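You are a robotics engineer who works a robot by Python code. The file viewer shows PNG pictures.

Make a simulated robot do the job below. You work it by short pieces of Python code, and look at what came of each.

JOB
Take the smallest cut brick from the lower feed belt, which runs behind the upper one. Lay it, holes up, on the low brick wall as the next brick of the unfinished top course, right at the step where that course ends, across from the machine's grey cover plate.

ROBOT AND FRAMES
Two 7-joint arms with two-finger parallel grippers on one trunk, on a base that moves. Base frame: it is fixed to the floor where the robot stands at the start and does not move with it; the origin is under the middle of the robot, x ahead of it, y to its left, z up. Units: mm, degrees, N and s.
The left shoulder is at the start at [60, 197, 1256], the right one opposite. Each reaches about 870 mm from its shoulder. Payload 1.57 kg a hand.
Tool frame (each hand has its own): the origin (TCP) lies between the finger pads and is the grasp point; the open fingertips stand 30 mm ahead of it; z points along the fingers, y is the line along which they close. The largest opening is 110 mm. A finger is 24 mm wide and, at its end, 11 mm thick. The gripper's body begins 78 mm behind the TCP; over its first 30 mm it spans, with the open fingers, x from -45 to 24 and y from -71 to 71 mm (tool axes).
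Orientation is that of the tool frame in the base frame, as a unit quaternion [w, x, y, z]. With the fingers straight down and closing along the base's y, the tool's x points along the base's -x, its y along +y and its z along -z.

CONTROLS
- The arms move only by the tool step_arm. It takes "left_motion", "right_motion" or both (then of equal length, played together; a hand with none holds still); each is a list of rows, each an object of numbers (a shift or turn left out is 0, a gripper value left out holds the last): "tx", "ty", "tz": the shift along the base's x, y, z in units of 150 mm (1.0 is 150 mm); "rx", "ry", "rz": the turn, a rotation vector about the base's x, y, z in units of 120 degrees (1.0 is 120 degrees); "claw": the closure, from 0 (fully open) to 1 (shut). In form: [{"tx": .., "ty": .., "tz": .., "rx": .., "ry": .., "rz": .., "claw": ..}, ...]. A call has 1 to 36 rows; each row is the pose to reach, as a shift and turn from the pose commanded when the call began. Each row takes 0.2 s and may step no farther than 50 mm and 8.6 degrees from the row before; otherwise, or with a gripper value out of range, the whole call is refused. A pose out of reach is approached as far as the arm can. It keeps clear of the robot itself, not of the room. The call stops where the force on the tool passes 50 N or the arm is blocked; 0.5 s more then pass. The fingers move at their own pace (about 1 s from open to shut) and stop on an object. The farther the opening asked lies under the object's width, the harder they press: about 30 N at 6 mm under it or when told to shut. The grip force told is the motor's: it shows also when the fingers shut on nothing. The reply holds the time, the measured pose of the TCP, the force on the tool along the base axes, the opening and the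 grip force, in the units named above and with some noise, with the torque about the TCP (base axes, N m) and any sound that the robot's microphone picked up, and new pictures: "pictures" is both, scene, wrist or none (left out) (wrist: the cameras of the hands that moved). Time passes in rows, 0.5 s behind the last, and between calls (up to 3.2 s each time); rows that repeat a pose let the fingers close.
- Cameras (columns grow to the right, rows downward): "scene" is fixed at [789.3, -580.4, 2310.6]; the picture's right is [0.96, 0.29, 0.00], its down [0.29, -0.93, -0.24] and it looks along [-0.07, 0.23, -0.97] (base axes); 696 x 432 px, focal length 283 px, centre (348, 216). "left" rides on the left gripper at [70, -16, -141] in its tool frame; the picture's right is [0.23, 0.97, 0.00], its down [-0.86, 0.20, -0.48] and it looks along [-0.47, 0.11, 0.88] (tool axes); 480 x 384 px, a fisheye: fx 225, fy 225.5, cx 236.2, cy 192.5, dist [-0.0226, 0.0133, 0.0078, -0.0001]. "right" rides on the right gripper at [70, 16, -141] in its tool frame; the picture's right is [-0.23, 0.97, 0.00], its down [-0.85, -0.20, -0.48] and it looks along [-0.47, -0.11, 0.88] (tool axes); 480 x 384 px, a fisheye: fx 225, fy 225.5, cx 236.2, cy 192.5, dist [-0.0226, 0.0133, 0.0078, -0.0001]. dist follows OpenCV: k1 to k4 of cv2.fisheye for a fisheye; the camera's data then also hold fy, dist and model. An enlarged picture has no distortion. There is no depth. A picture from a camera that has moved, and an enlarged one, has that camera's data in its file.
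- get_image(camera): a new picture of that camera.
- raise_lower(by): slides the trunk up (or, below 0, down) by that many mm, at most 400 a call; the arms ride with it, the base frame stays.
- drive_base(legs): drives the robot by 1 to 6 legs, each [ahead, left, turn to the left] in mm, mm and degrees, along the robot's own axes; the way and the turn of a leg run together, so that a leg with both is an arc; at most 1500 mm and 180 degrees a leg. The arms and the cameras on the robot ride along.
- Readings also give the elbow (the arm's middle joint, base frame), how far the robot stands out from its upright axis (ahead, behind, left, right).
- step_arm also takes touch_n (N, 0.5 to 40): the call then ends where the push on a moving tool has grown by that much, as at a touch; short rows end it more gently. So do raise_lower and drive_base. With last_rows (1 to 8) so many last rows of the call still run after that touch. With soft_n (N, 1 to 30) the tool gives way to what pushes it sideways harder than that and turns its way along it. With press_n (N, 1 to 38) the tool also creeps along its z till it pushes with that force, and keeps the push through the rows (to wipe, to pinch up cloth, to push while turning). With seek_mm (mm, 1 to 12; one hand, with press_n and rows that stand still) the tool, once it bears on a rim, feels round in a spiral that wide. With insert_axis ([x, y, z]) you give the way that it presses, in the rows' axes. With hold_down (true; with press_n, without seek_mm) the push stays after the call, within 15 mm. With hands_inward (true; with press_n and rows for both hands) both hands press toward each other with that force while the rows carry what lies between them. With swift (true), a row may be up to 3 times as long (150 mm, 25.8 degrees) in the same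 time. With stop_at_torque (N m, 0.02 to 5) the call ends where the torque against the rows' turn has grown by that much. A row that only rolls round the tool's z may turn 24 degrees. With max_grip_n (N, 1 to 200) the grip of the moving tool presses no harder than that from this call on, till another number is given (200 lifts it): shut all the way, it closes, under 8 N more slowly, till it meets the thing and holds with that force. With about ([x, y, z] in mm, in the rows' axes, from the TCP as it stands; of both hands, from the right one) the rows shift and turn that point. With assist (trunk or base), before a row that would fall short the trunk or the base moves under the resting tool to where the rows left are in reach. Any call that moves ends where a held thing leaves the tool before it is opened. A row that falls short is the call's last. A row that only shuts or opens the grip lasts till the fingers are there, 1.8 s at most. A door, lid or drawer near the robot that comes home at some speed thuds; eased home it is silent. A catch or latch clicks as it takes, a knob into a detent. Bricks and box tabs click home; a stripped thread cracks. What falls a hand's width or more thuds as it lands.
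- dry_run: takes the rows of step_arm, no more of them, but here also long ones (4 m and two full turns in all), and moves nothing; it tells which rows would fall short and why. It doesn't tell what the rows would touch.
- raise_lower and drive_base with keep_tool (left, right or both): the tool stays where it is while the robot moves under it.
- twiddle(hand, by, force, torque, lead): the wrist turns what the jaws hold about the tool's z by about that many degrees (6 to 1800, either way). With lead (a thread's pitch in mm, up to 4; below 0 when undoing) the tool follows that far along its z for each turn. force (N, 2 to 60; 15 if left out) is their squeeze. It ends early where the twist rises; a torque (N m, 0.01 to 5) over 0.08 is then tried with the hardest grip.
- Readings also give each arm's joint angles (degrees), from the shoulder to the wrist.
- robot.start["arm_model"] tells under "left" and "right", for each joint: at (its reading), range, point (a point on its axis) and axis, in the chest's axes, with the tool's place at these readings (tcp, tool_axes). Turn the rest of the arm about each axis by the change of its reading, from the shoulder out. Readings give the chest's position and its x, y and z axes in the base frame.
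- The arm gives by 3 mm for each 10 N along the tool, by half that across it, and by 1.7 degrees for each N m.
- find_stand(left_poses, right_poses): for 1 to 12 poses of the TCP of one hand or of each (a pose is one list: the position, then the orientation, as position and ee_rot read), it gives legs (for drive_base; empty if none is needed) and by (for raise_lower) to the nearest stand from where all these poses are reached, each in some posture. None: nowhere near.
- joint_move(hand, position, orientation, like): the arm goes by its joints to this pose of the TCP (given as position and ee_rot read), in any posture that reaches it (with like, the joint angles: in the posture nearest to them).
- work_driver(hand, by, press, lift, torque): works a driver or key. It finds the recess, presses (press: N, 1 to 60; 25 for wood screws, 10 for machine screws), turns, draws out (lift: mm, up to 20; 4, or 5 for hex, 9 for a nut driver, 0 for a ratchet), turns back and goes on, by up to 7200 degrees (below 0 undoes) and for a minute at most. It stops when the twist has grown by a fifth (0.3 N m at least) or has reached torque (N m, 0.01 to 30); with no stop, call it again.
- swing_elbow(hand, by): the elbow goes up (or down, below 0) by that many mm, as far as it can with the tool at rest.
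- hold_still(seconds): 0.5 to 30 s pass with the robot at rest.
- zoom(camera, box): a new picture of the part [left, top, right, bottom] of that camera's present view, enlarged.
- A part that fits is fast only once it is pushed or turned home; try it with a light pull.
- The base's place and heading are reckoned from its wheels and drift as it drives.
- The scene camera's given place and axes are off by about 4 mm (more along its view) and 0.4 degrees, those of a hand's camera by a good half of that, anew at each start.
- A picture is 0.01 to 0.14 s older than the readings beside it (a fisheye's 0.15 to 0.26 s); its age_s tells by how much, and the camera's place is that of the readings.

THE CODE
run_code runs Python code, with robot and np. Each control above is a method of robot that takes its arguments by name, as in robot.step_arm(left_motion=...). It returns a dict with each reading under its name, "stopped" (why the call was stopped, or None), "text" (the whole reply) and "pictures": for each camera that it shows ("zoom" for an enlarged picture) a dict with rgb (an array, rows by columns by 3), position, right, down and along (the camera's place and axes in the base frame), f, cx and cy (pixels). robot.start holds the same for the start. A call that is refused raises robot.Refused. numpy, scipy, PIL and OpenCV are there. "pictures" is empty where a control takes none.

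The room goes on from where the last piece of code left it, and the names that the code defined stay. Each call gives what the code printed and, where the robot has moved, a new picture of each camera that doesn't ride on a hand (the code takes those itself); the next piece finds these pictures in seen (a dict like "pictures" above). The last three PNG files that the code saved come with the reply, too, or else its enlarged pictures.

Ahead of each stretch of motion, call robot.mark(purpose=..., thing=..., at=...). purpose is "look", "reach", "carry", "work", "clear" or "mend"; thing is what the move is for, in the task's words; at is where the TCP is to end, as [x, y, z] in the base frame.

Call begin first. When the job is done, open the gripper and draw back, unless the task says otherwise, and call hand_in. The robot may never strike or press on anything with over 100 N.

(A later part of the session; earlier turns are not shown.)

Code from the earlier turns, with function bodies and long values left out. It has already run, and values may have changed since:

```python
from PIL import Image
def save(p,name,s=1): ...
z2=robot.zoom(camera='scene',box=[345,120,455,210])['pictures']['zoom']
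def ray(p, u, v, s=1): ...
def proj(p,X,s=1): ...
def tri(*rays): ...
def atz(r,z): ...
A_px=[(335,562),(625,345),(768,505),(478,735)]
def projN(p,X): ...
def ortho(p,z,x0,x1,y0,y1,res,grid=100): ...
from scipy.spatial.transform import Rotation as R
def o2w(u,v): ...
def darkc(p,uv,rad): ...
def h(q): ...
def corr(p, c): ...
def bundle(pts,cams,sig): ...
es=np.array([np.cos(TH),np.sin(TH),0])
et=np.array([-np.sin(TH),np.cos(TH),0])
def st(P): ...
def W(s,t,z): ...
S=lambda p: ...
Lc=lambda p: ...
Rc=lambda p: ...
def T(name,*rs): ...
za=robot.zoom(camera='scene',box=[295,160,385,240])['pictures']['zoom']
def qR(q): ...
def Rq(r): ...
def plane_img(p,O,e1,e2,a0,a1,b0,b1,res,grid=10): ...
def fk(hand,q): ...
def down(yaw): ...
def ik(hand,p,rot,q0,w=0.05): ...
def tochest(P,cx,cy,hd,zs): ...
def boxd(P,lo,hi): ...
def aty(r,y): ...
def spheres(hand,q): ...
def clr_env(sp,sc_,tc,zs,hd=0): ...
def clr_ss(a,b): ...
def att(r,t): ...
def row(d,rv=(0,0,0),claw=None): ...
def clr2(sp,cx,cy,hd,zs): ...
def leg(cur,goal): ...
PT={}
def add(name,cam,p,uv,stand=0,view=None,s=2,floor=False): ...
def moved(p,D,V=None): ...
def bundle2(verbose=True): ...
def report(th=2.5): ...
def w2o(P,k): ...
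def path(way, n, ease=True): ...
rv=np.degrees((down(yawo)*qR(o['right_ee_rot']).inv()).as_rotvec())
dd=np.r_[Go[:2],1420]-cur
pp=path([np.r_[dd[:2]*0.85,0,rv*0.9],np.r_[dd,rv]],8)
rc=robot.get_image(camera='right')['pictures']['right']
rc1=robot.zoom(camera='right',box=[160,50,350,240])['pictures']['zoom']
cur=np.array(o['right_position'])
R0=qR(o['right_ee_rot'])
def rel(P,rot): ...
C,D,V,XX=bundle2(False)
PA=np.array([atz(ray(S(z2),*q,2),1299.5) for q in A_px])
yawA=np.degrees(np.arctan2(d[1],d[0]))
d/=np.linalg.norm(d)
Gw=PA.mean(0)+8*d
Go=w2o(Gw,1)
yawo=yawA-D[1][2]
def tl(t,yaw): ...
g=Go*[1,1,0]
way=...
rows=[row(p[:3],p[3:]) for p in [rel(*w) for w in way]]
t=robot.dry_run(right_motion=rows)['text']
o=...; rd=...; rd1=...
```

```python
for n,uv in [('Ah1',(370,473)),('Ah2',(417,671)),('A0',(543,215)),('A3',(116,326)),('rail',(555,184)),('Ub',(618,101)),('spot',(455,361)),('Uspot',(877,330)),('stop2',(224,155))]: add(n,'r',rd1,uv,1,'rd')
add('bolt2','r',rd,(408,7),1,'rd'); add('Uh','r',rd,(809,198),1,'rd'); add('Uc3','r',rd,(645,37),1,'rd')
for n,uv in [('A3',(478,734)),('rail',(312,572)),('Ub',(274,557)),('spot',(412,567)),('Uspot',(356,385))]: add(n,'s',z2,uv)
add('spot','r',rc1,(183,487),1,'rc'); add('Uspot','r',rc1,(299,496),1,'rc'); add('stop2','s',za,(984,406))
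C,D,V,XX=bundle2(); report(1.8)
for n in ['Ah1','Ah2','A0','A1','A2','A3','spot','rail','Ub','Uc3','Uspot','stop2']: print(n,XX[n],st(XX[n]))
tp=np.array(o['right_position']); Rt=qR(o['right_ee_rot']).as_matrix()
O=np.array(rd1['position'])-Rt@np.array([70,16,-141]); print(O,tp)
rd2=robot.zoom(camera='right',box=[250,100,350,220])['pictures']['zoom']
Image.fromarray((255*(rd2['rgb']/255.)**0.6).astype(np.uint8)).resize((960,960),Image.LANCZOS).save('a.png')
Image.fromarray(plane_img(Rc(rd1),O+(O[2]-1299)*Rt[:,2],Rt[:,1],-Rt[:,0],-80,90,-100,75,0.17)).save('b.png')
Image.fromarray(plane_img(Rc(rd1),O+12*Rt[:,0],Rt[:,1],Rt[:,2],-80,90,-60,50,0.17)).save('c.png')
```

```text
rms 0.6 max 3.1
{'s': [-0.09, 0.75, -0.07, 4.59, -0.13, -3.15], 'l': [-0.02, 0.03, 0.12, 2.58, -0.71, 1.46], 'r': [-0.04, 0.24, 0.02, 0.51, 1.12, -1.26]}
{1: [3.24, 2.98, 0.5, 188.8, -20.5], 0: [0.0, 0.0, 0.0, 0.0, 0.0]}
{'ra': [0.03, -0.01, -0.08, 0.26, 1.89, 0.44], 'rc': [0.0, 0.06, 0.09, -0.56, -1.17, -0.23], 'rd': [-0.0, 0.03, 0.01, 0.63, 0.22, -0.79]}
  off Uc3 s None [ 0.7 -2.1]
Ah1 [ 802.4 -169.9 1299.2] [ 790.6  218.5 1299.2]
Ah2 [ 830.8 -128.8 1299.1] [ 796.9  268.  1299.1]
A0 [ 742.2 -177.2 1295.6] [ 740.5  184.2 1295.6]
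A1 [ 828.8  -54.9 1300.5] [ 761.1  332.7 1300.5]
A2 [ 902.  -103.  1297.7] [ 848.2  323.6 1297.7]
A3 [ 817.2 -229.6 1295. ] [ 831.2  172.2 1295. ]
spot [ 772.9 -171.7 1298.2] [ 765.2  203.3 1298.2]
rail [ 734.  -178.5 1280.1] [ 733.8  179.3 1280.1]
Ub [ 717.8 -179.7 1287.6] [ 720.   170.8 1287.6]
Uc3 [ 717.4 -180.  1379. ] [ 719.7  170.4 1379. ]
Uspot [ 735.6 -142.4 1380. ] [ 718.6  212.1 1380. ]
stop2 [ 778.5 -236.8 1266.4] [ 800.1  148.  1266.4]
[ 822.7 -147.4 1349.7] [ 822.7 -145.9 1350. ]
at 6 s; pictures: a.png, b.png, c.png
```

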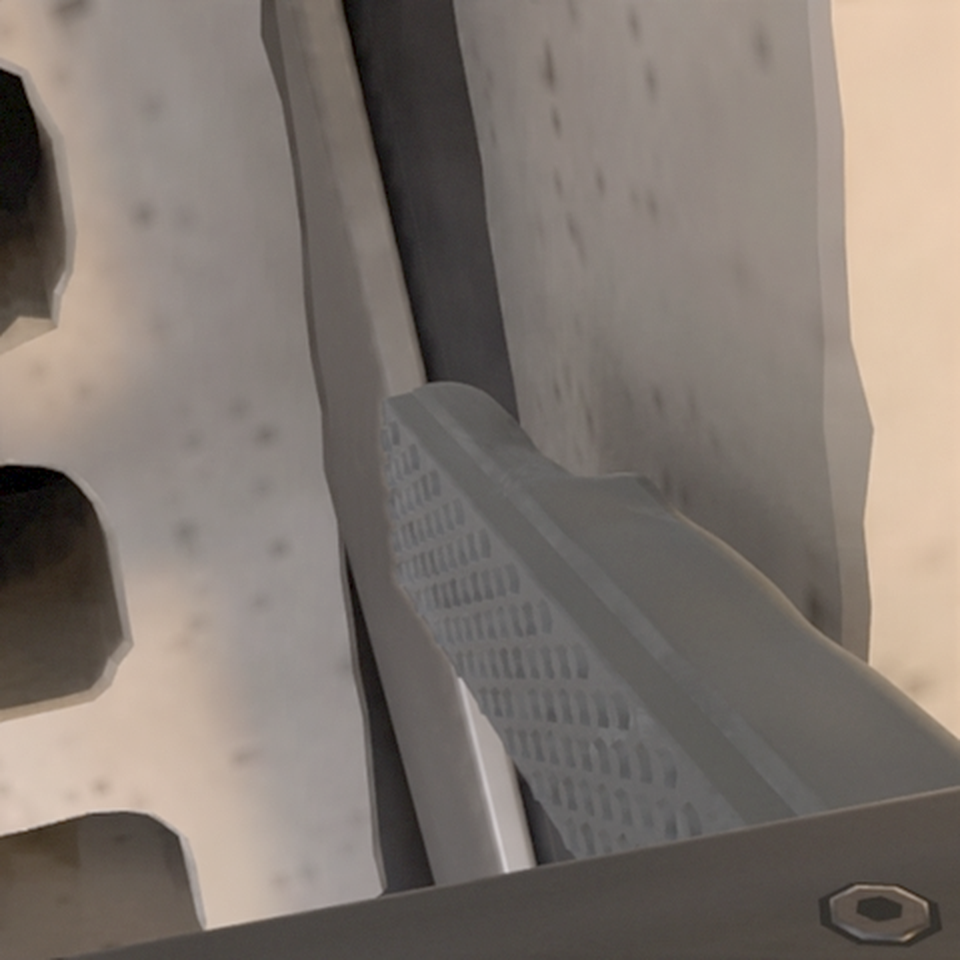

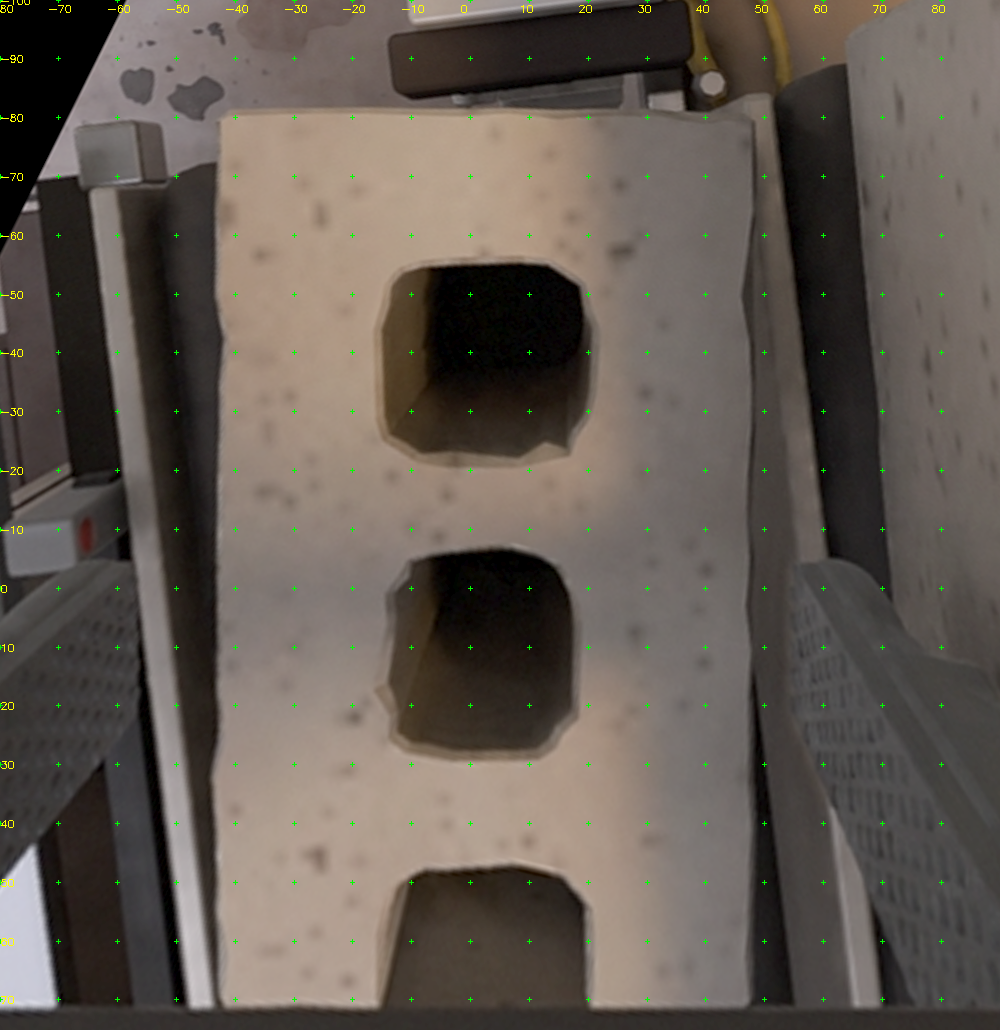

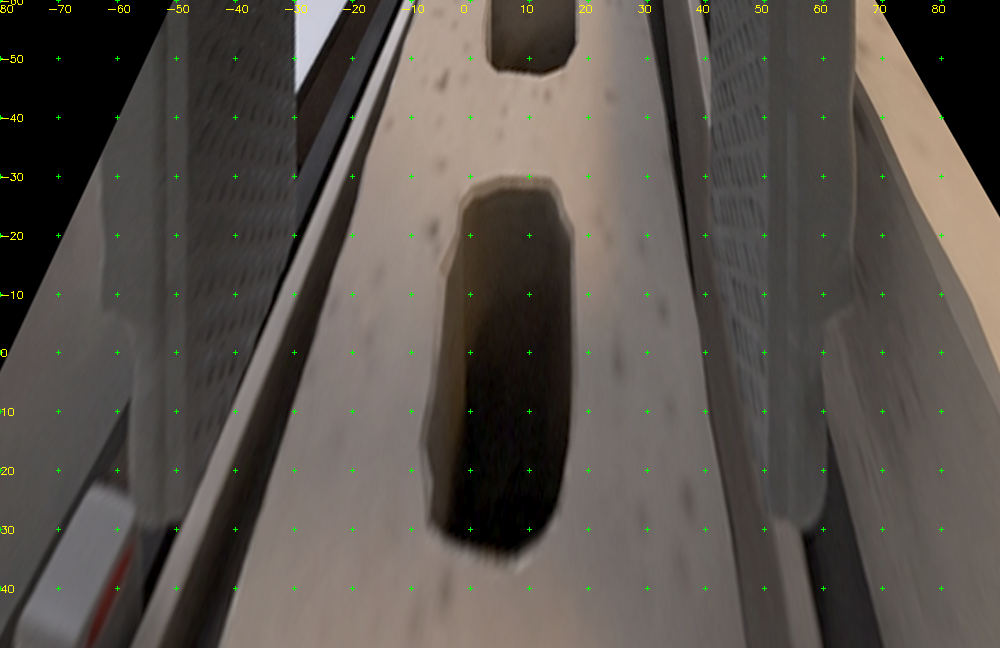

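```python
ex,ey=Rt[:,0]*[1,1,0],Rt[:,1]*[1,1,0]
sh=5.3*ex+1.0*ey
rows=[row(sh*0.6+[0,0,-10]),row(sh+[0,0,-20]),row(sh+[0,0,-30]),row(sh+[0,0,-34]),row(sh+[0,0,-36.5]),row(sh+[0,0,-38])]
robot.mark(purpose='reach',thing='smallest cut brick on the lower feed belt',at=[float(v) for v in tp+sh+[0,0,-38]])
o=robot.step_arm(right_motion=rows,touch_n=4); print(o['stopped']); 
def brief(o,h='right'): print({k:o[k] for k in o if k.startswith(h) or k in ('time_s','stopped','robot x, y, heading','chest position')}); print([l for l in o['text'].split('\n') if not any(l.startswith(k) for k in ('left_','right_','time','chest','stands','trunk','robot x'))])
brief(o)
def toolview(name,ztop):
    p=robot.zoom(camera='right',box=[110,10,370,250])['pictures']['zoom']
    M=np.stack([p['right'],p['down'],p['along']],1); Rt_=M@Mc.T; O=np.array(p['position'])-Rt_@np.array([70,16,-141])
    Image.fromarray(plane_img(Rc(p),O+ztop*Rt_[:,2]+1.2*Rt_[:,1],Rt_[:,1],-Rt_[:,0],-80,90,-100,75,0.17)).save(name); return p
Mc=Rt.T@np.stack([rd1['right'],rd1['down'],rd1['along']],1); print(np.round(Mc.T,3).tolist())
re1=toolview('a.png',13); save(re1,'b.png',2)
```

```text
None
{'stopped': None, 'time_s': 8.2, 'right_position': [820.5, -151.7, 1312.7], 'right_ee_rot': [0.002, -0.464, 0.886, -0.002], 'right_contact_force': [0.4, -0.9, -0.4], 'right_wrist_torque': [-0.04, 0.01, 0.03], 'right_grip_width': 98.8, 'right_gripper_force': 0.1, 'right_joint angles': [24.8, 27.4, 0.6, 61.4, -0.4, 90.7, -52.8], 'right_elbow': [505.2, -164.2, 1516.9], "right joints allow a turn about the tool's z of": [240.0, -130.0], 'robot x, y, heading': [188.4, -20.6, 26.9], 'chest position': [193.0, -20.6, 1254.9]}
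["right joints allow a turn about the tool's z of: [240.0, -130.0]"]
[[-0.229, 0.973, 0.002], [-0.855, -0.2, -0.478], [-0.465, -0.111, 0.878]]
at 8 s; pictures: scene, a.png, b.png
```

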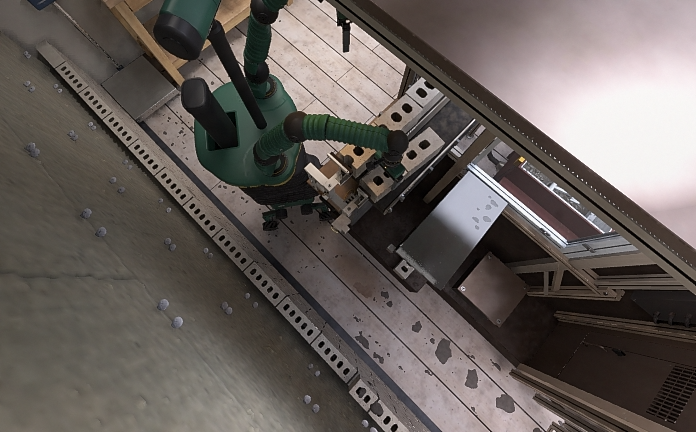

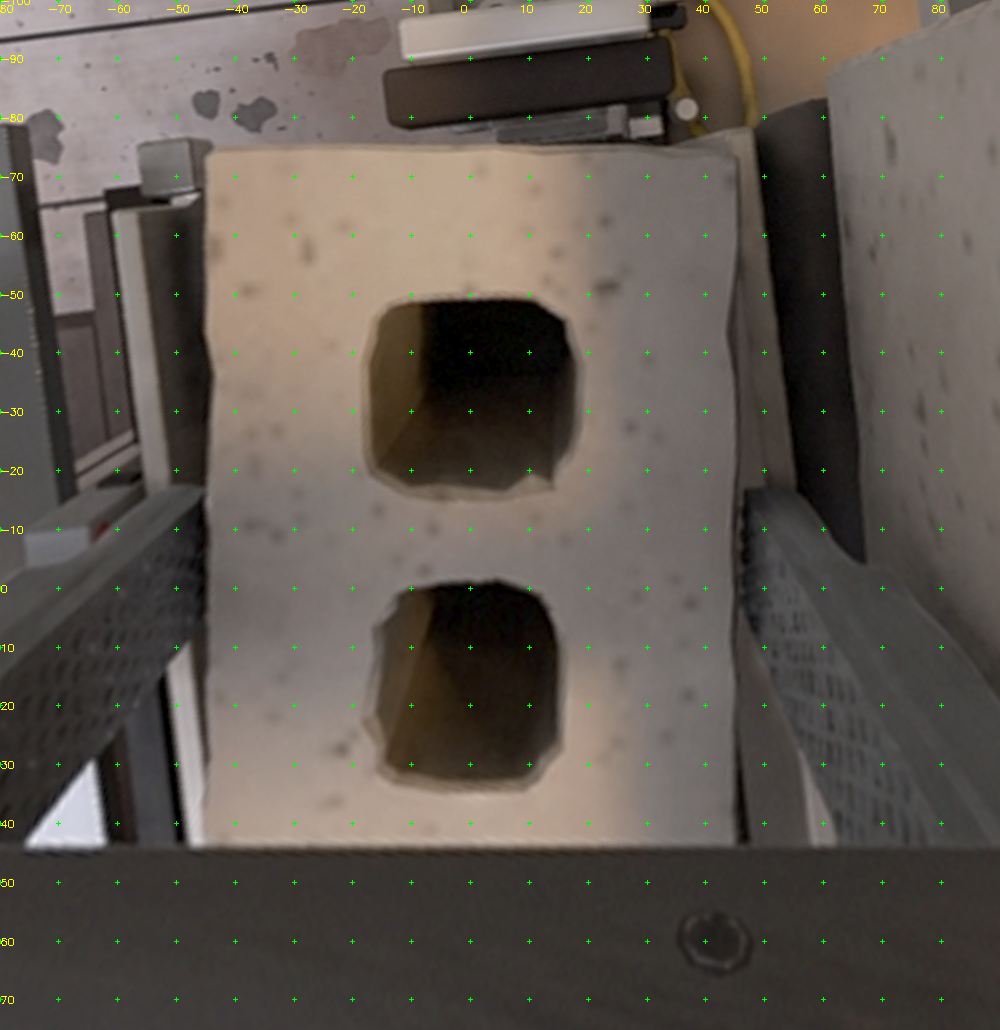

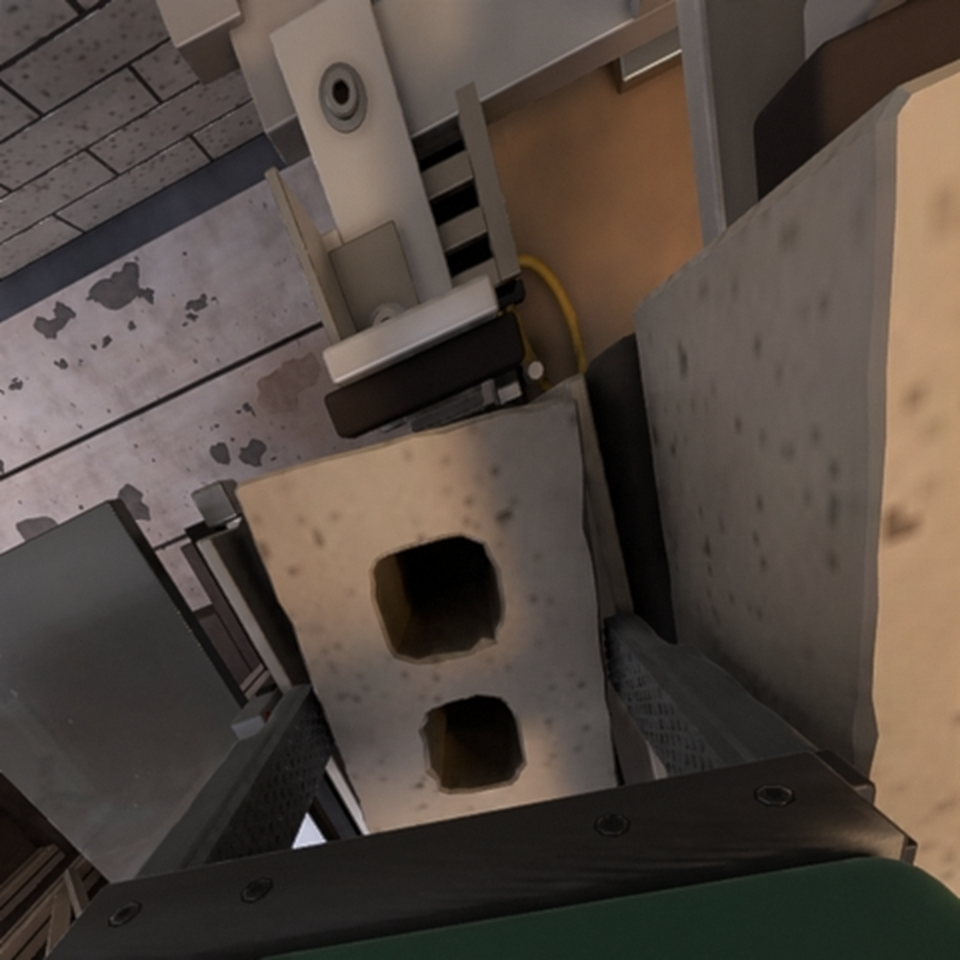

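```python
o=robot.step_arm(right_motion=[row([0,0,0],claw=1)]); brief(o)
if 84<o['right_grip_width']<93 and o['right_gripper_force']>20:
    p0=np.array(o['right_position'])
    robot.mark(purpose='carry',thing='smallest cut brick',at=[float(v) for v in p0+[0,0,16]+2*es-1.5*et])
    o=robot.step_arm(right_motion=[row([0,0,3]),row([0,0,9]+0.5*es-0.3*et),row([0,0,16]+2*es-1.5*et)]); brief(o)
rf1=toolview('a.png',13); save(rf1,'b.png',2)
```

```text
{'stopped': None, 'time_s': 9.2, 'right_position': [820.2, -151.5, 1312.5], 'right_ee_rot': [0.001, -0.464, 0.886, -0.002], 'right_contact_force': [-1.8, 0.2, 2.6], 'right_mean force': [-0.74, -0.3, 1.43], 'right_wrist_torque': [-0.58, -0.42, -0.1], 'right_grip_width': 91.7, 'right_gripper_force': 30.0, 'right_joint angles': [24.8, 27.6, 0.6, 61.2, -0.3, 91.0, -52.8], 'right_elbow': [509.3, -162.0, 1513.5], "right joints allow a turn about the tool's z of": [240.0, -130.0], 'robot x, y, heading': [188.4, -20.6, 26.9], 'chest position': [192.6, -20.7, 1254.9]}
["right joints allow a turn about the tool's z of: [240.0, -130.0]"]
{'stopped': 'stopped in row 3 (right hand): the held thing left the tool; the commanded pose is now the measured one', 'time_s': 11.9, 'right_position': [820.7, -155.3, 1328.1], 'right_ee_rot': [0.001, -0.462, 0.887, 0.001], 'right_contact_force': [1.4, -0.9, 2.1], 'right_wrist_torque': [-0.01, 0.02, 0.03], 'right_grip_width': 0.3, 'right_gripper_force': 23.5, 'right_joint angles': [25.2, 28.6, 0.5, 56.3, -0.2, 94.9, -53.2], 'right_elbow': [512.6, -163.7, 1511.6], "right joints allow a turn about the tool's z of": [240.0, -130.0], 'robot x, y, heading': [188.5, -20.7, 26.9], 'chest position': [194.5, -19.4, 1255.4]}
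["right joints allow a turn about the tool's z of: [240.0, -130.0]", 'stopped in row 3 (right hand): the held thing left the tool; the commanded pose is now the measured one']
at 12 s; pictures: scene, a.png, b.png
```

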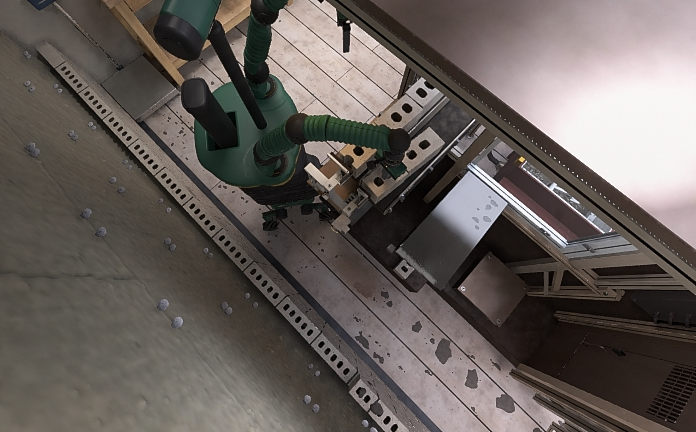

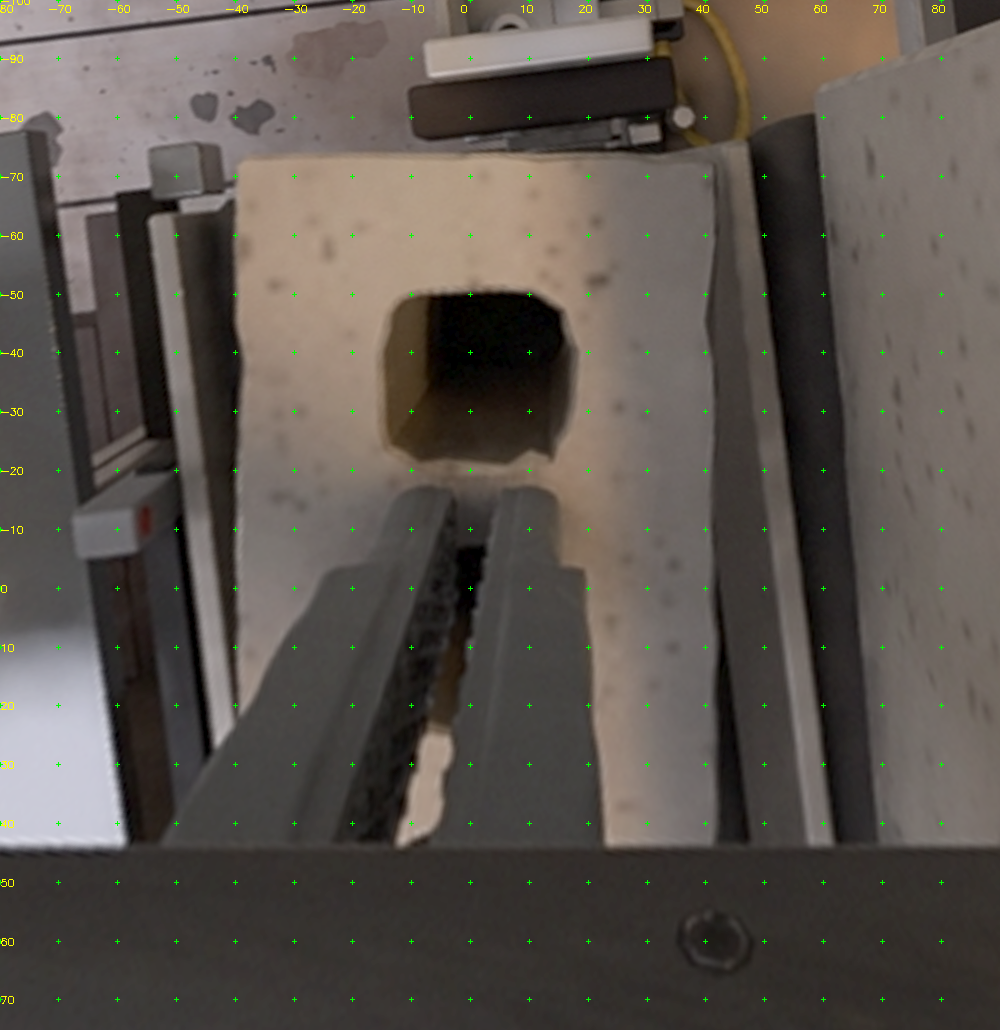

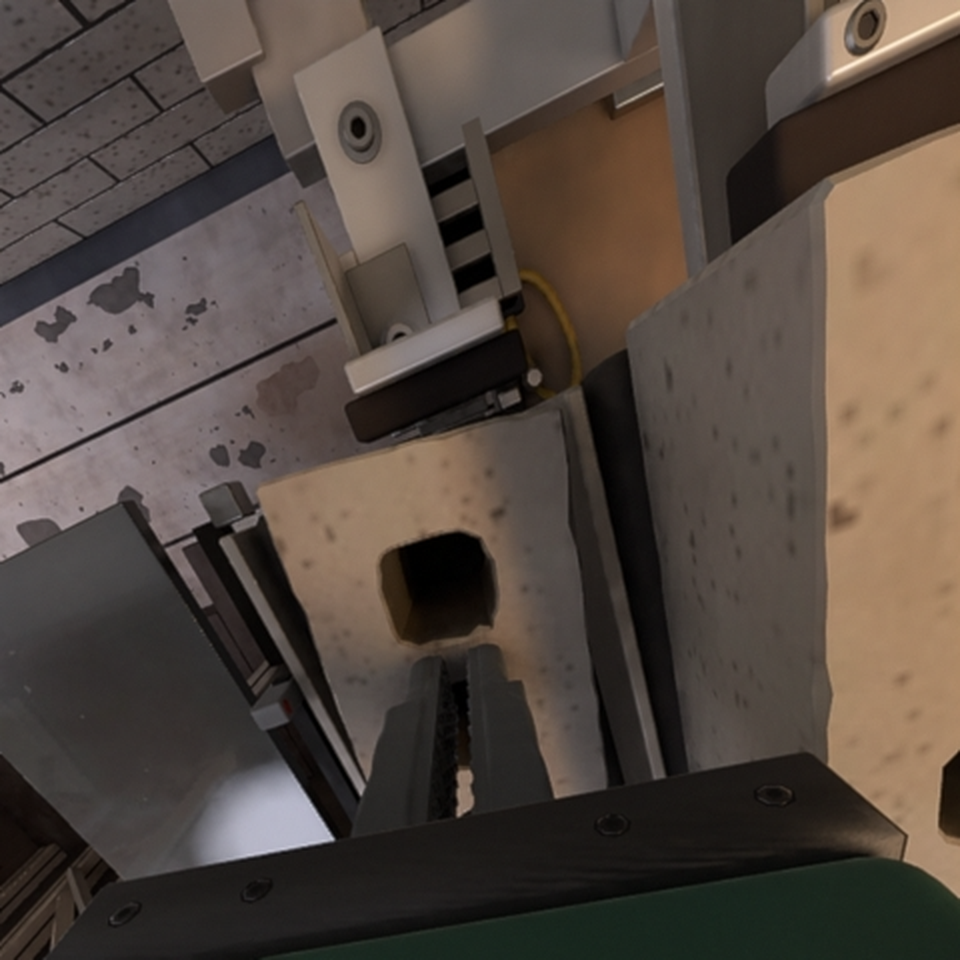

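```python
se=robot.zoom(camera='scene',box=[345,120,455,210])['pictures']['zoom']; save(se,'a.png',2)
df=np.clip(128+2*(se['rgb'].astype(int)-z2['rgb'].astype(int)),0,255).astype(np.uint8)
Image.fromarray(df).resize((1392,864)).save('b.png')
rg1=toolview('c.png',29)
```

```text
at 12 s; pictures: a.png, b.png, c.png
```

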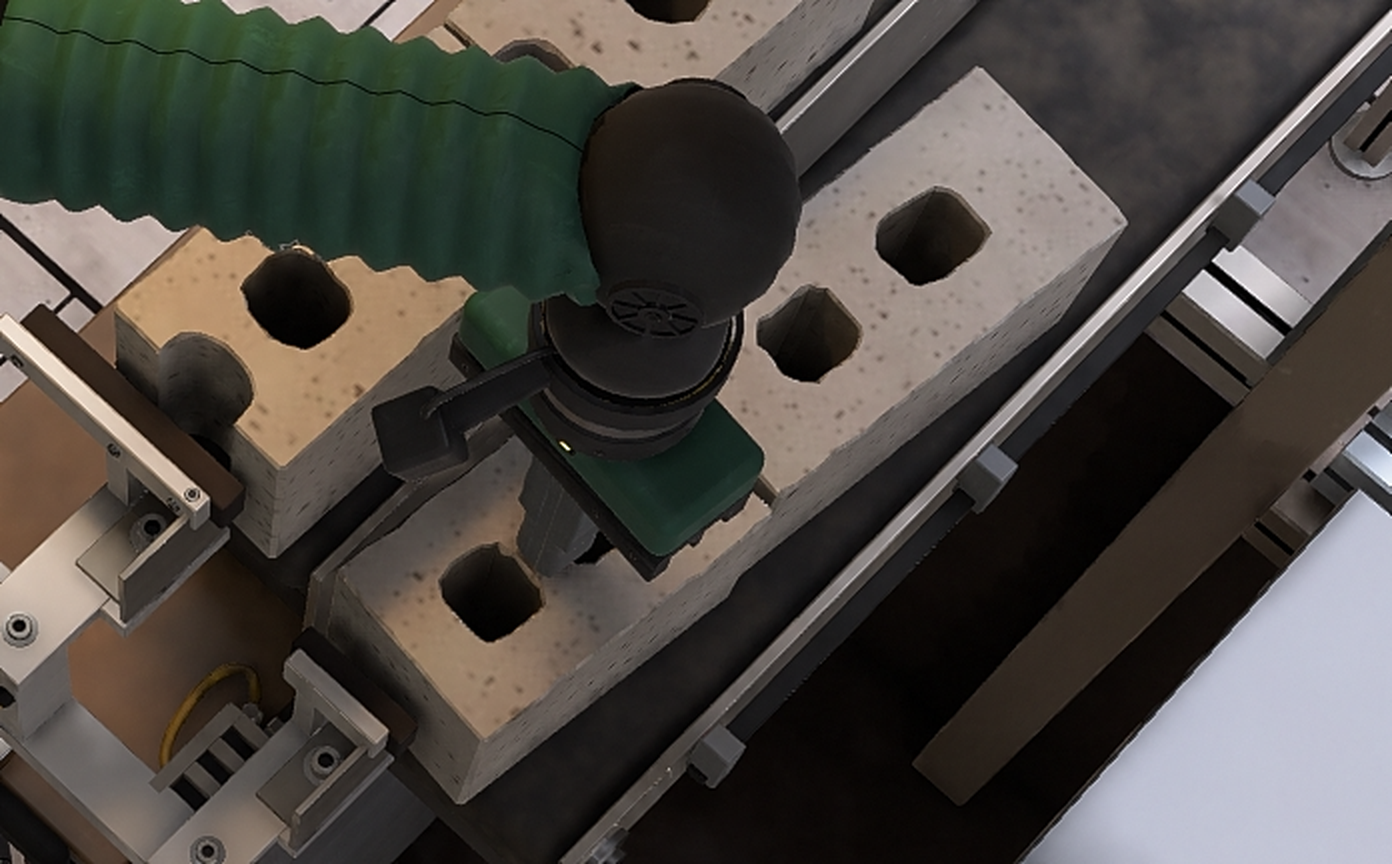

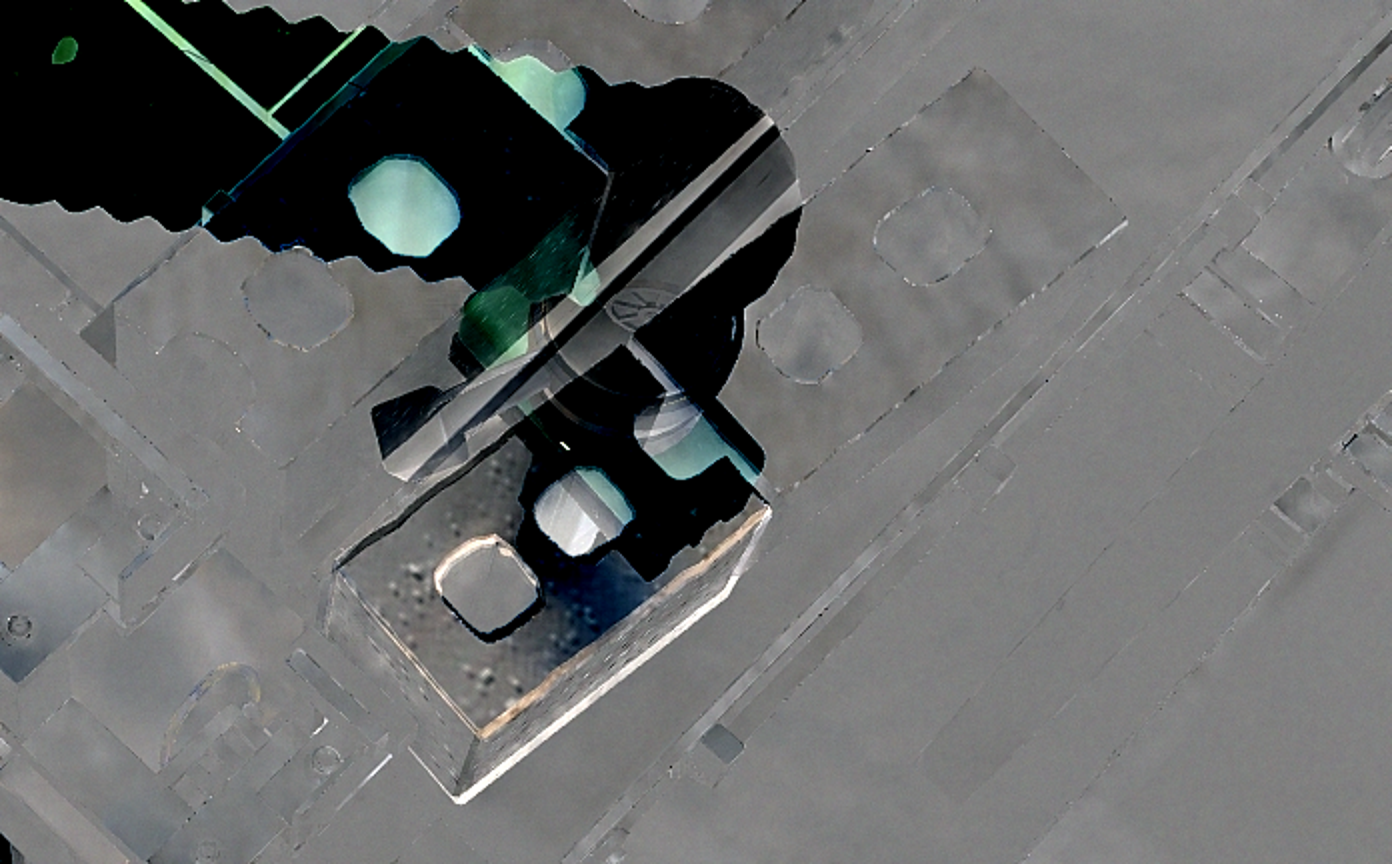

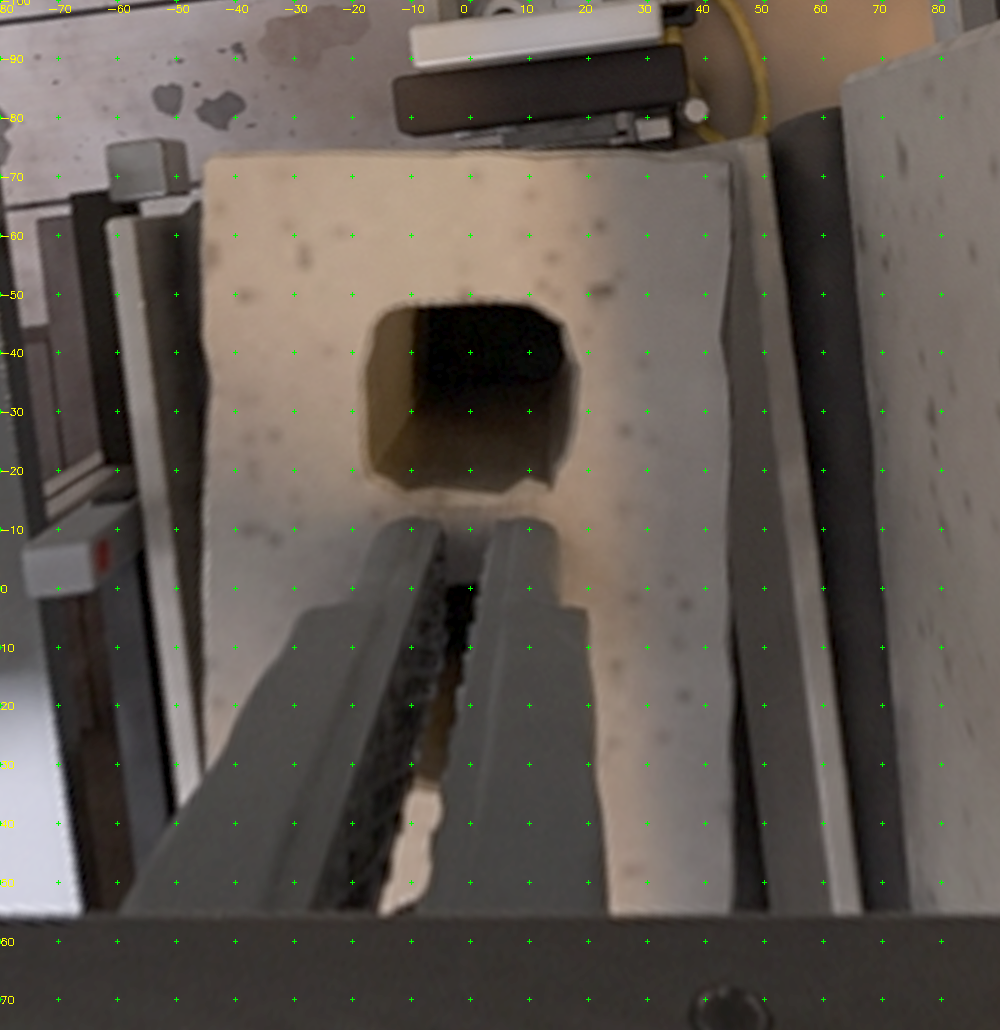

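```python
p0=np.array(o['right_position']); Rt=qR(o['right_ee_rot']).as_matrix(); ex,ey=Rt[:,0]*[1,1,0],Rt[:,1]*[1,1,0]
sh=-3.0*ex-0.4*ey+[0,0,4]
robot.mark(purpose='mend',thing='smallest cut brick',at=[float(v) for v in p0+sh])
cw=1-95.6/110
o=robot.step_arm(right_motion=[row(sh,claw=cw)]*4); brief(o)
rh1=toolview('a.png',36)
p=rh1; M=np.stack([p['right'],p['down'],p['along']],1); Rt_=M@Mc.T; O=np.array(p['position'])-Rt_@np.array([70,16,-141])+1.2*Rt_[:,1]
Image.fromarray(plane_img(Rc(p),O+12*Rt_[:,0],Rt_[:,1],Rt_[:,2],-80,90,-30,60,0.17)).save('b.png')
Image.fromarray(plane_img(Rc(p),O+53*Rt_[:,2],Rt_[:,1],-Rt_[:,0],20,90,-100,75,0.17)).save('c.png')
```

```text
{'stopped': None, 'time_s': 13.4, 'right_position': [823.1, -151.9, 1334.2], 'right_ee_rot': [-0.001, -0.463, 0.886, 0.002], 'right_contact_force': [0.2, 0.8, -0.4], 'right_mean force': [-0.2, -0.01, 0.25], 'right_wrist_torque': [0.0, -0.03, 0.03], 'right_grip_width': 96.0, 'right_gripper_force': 0.1, 'right_joint angles': [24.9, 29.4, 0.6, 54.1, -0.2, 96.5, -52.9], 'right_elbow': [516.4, -163.2, 1510.5], "right joints allow a turn about the tool's z of": [240.0, -130.0], 'robot x, y, heading': [188.4, -20.6, 26.9], 'chest position': [194.3, -19.0, 1255.5]}
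["right joints allow a turn about the tool's z of: [240.0, -130.0]"]
at 13 s; pictures: scene, a.png, b.png, c.png
```

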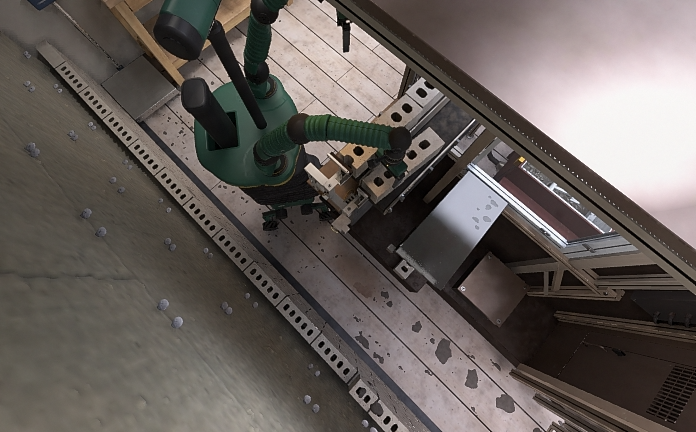

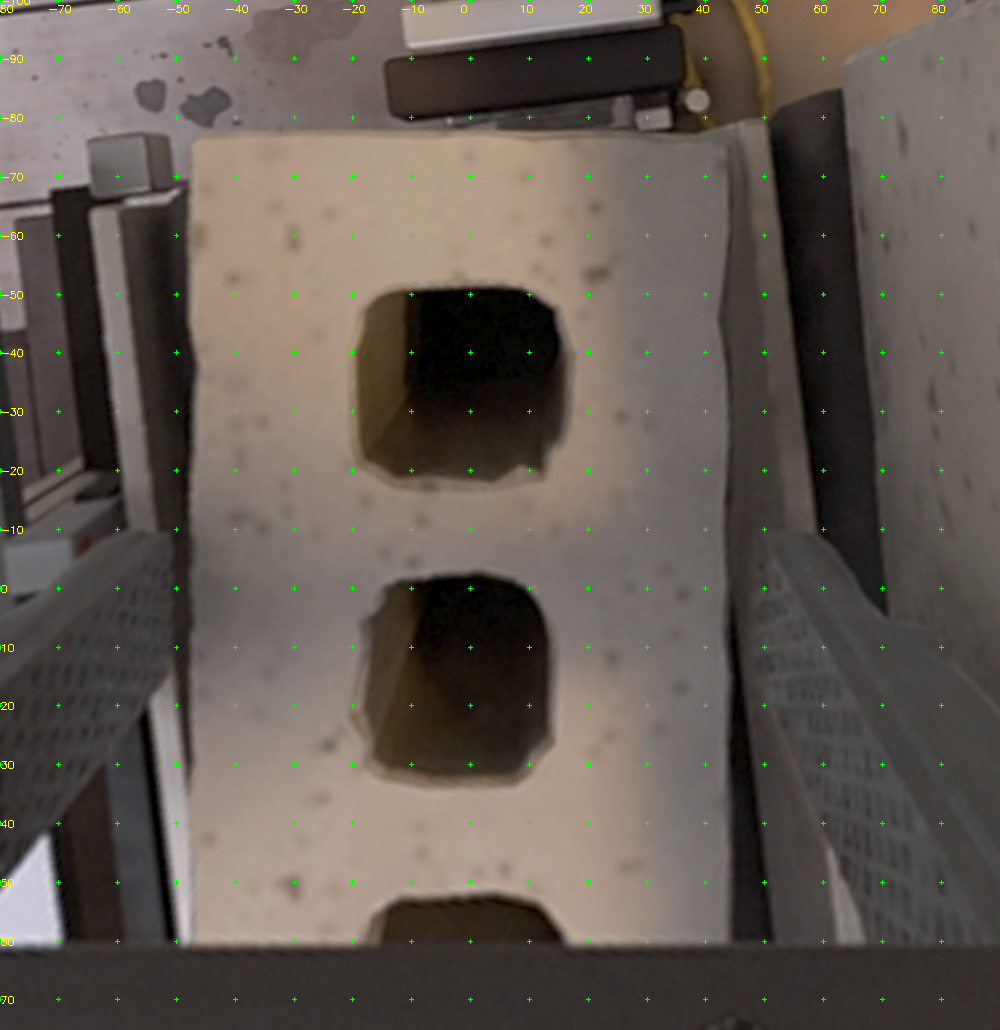

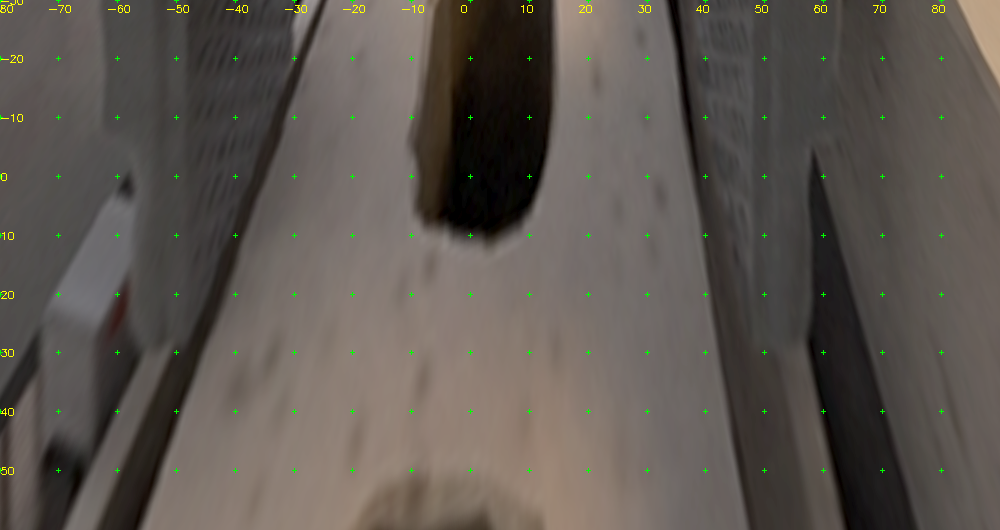

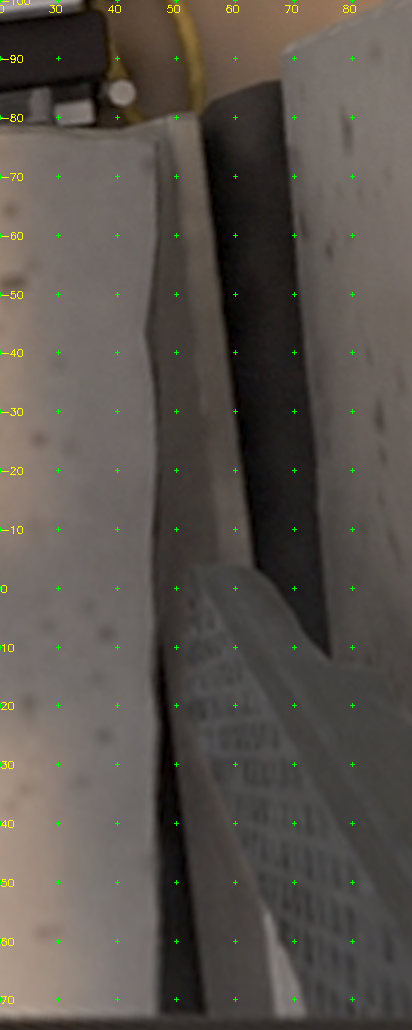

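```python
p0=np.array(o['right_position']); sh=-2.6*ey
robot.mark(purpose='mend',thing='smallest cut brick',at=[float(v) for v in p0+sh+[0,0,-47]])
rows=[row(sh+[0,0,-2])]+[row(sh+[0,0,-z]) for z in (6,10,15,20,24,28,33,38,43,47)]
o=robot.step_arm(right_motion=rows,touch_n=5); brief(o)
ri1=toolview('a.png',o['right_position'][2]-1298); save(ri1,'b.png',2)
```

```text
{'stopped': "stopped in row 8 (right hand): the force on the tool changed by as much as was asked; the commanded pose now lies on the row's line, as far along as the tool got", 'time_s': 15.5, 'right_position': [822.4, -153.4, 1311.6], 'right_ee_rot': [-0.002, -0.463, 0.886, 0.002], 'right_contact_force': [0.6, 0.6, 0.1], 'right_wrist_torque': [0.03, -0.02, -0.04], 'right_grip_width': 95.9, 'right_gripper_force': 0.1, 'right_joint angles': [25.2, 28.8, 0.5, 59.3, -0.1, 92.0, -53.1], 'right_elbow': [510.7, -165.9, 1511.6], "right joints allow a turn about the tool's z of": [240.0, -130.0], 'robot x, y, heading': [188.4, -20.6, 26.9], 'chest position': [194.1, -19.0, 1255.4]}
["right joints allow a turn about the tool's z of: [240.0, -130.0]", "stopped in row 8 (right hand): the force on the tool changed by as much as was asked; the commanded pose now lies on the row's line, as far along as the tool got"]
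at 15 s; pictures: scene, a.png, b.png
```

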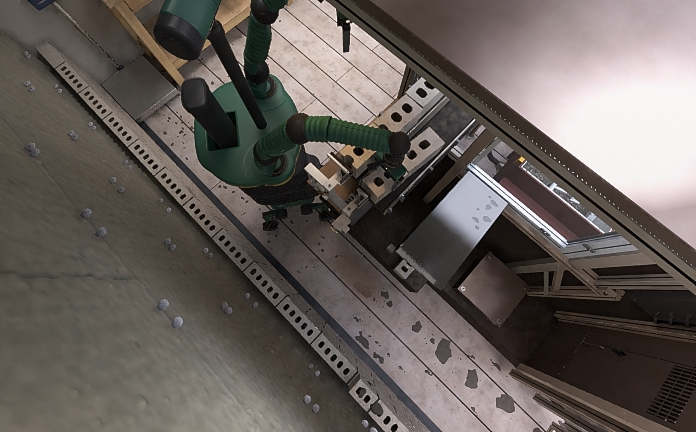

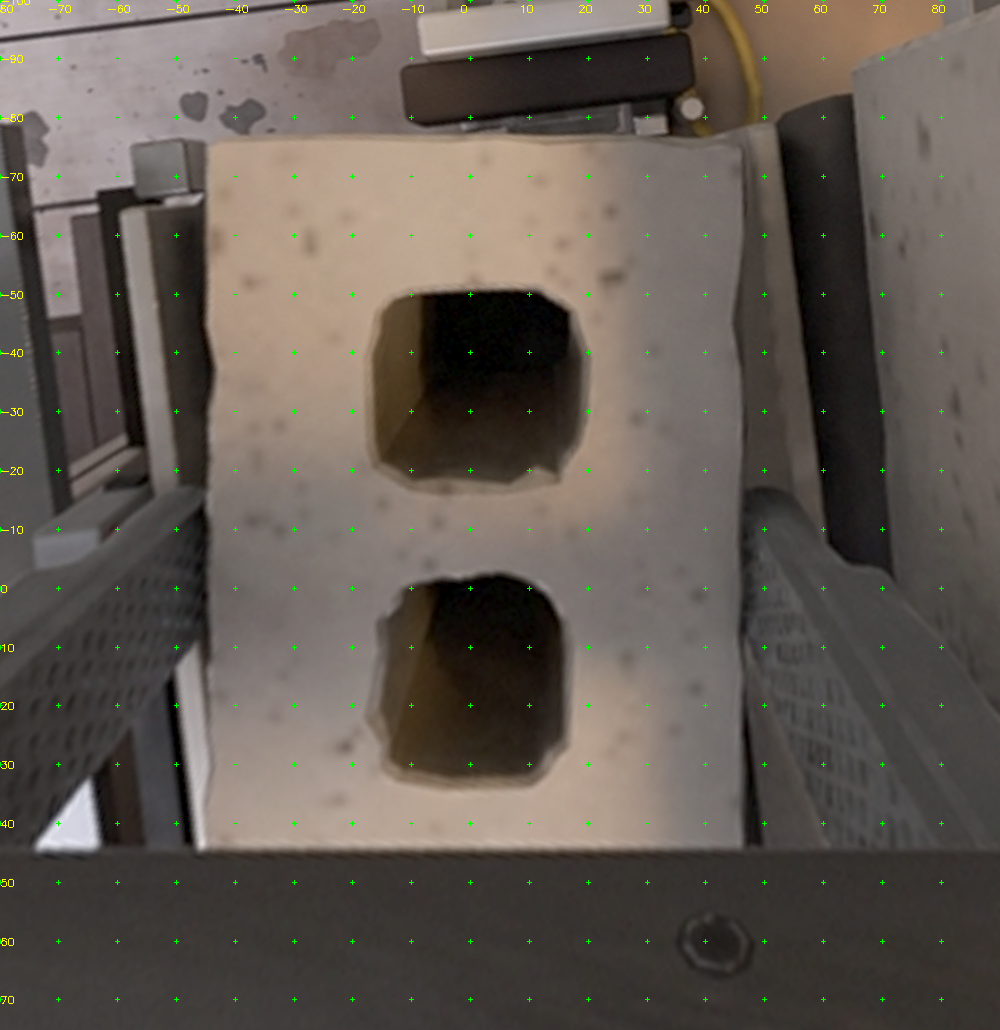

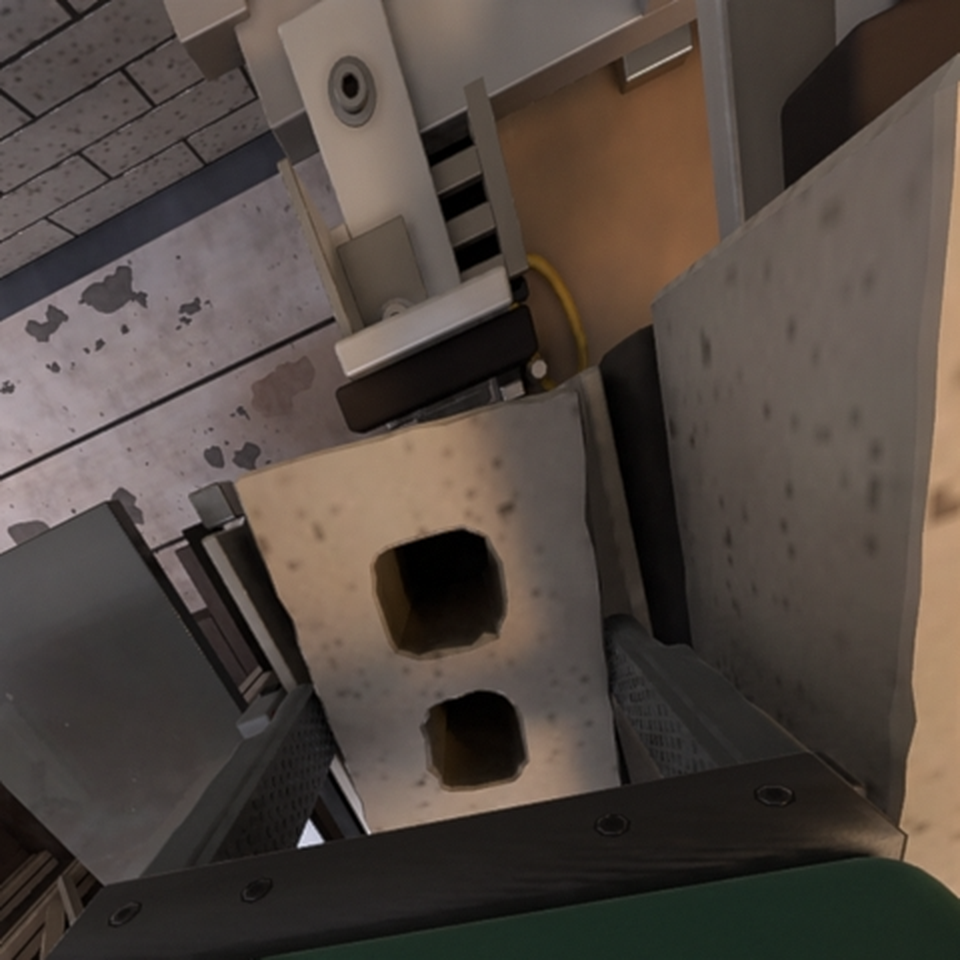

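```python
p0=np.array(o['right_position'])
robot.mark(purpose='mend',thing='smallest cut brick',at=[float(v) for v in p0-9.5*ey+[0,0,4]])
o=robot.step_arm(right_motion=[row(0.6*ey,claw=1),row(0.6*ey,claw=1),row(0.6*ey,claw=1),row(0.3*ey+[0,0,2]),row(-1.5*ey+[0,0,3.5]),row(-4.5*ey+[0,0,4]),row(-7.5*ey+[0,0,4]),row(-9.5*ey+[0,0,4])]); brief(o)
rj1=toolview('a.png',13.6); save(rj1,'b.png',2)
sf=robot.zoom(camera='scene',box=[345,120,455,210])['pictures']['zoom']; save(sf,'c.png',2)
```

```text
{'stopped': None, 'time_s': 17.7, 'right_position': [827.7, -155.5, 1312.0], 'right_ee_rot': [-0.005, -0.463, 0.886, 0.006], 'right_contact_force': [-6.6, 3.5, -8.1], 'right_wrist_torque': [0.02, 0.13, -0.03], 'right_grip_width': 91.8, 'right_gripper_force': 30.5, 'right_joint angles': [25.8, 31.0, 0.5, 55.8, 0.2, 93.9, -53.7], 'right_elbow': [521.5, -168.4, 1504.6], "right joints allow a turn about the tool's z of": [240.0, -130.0], 'robot x, y, heading': [188.4, -20.6, 26.9], 'chest position': [193.0, -18.8, 1254.9]}
["right joints allow a turn about the tool's z of: [240.0, -130.0]"]
at 18 s; pictures: scene, a.png, b.png, c.png
```

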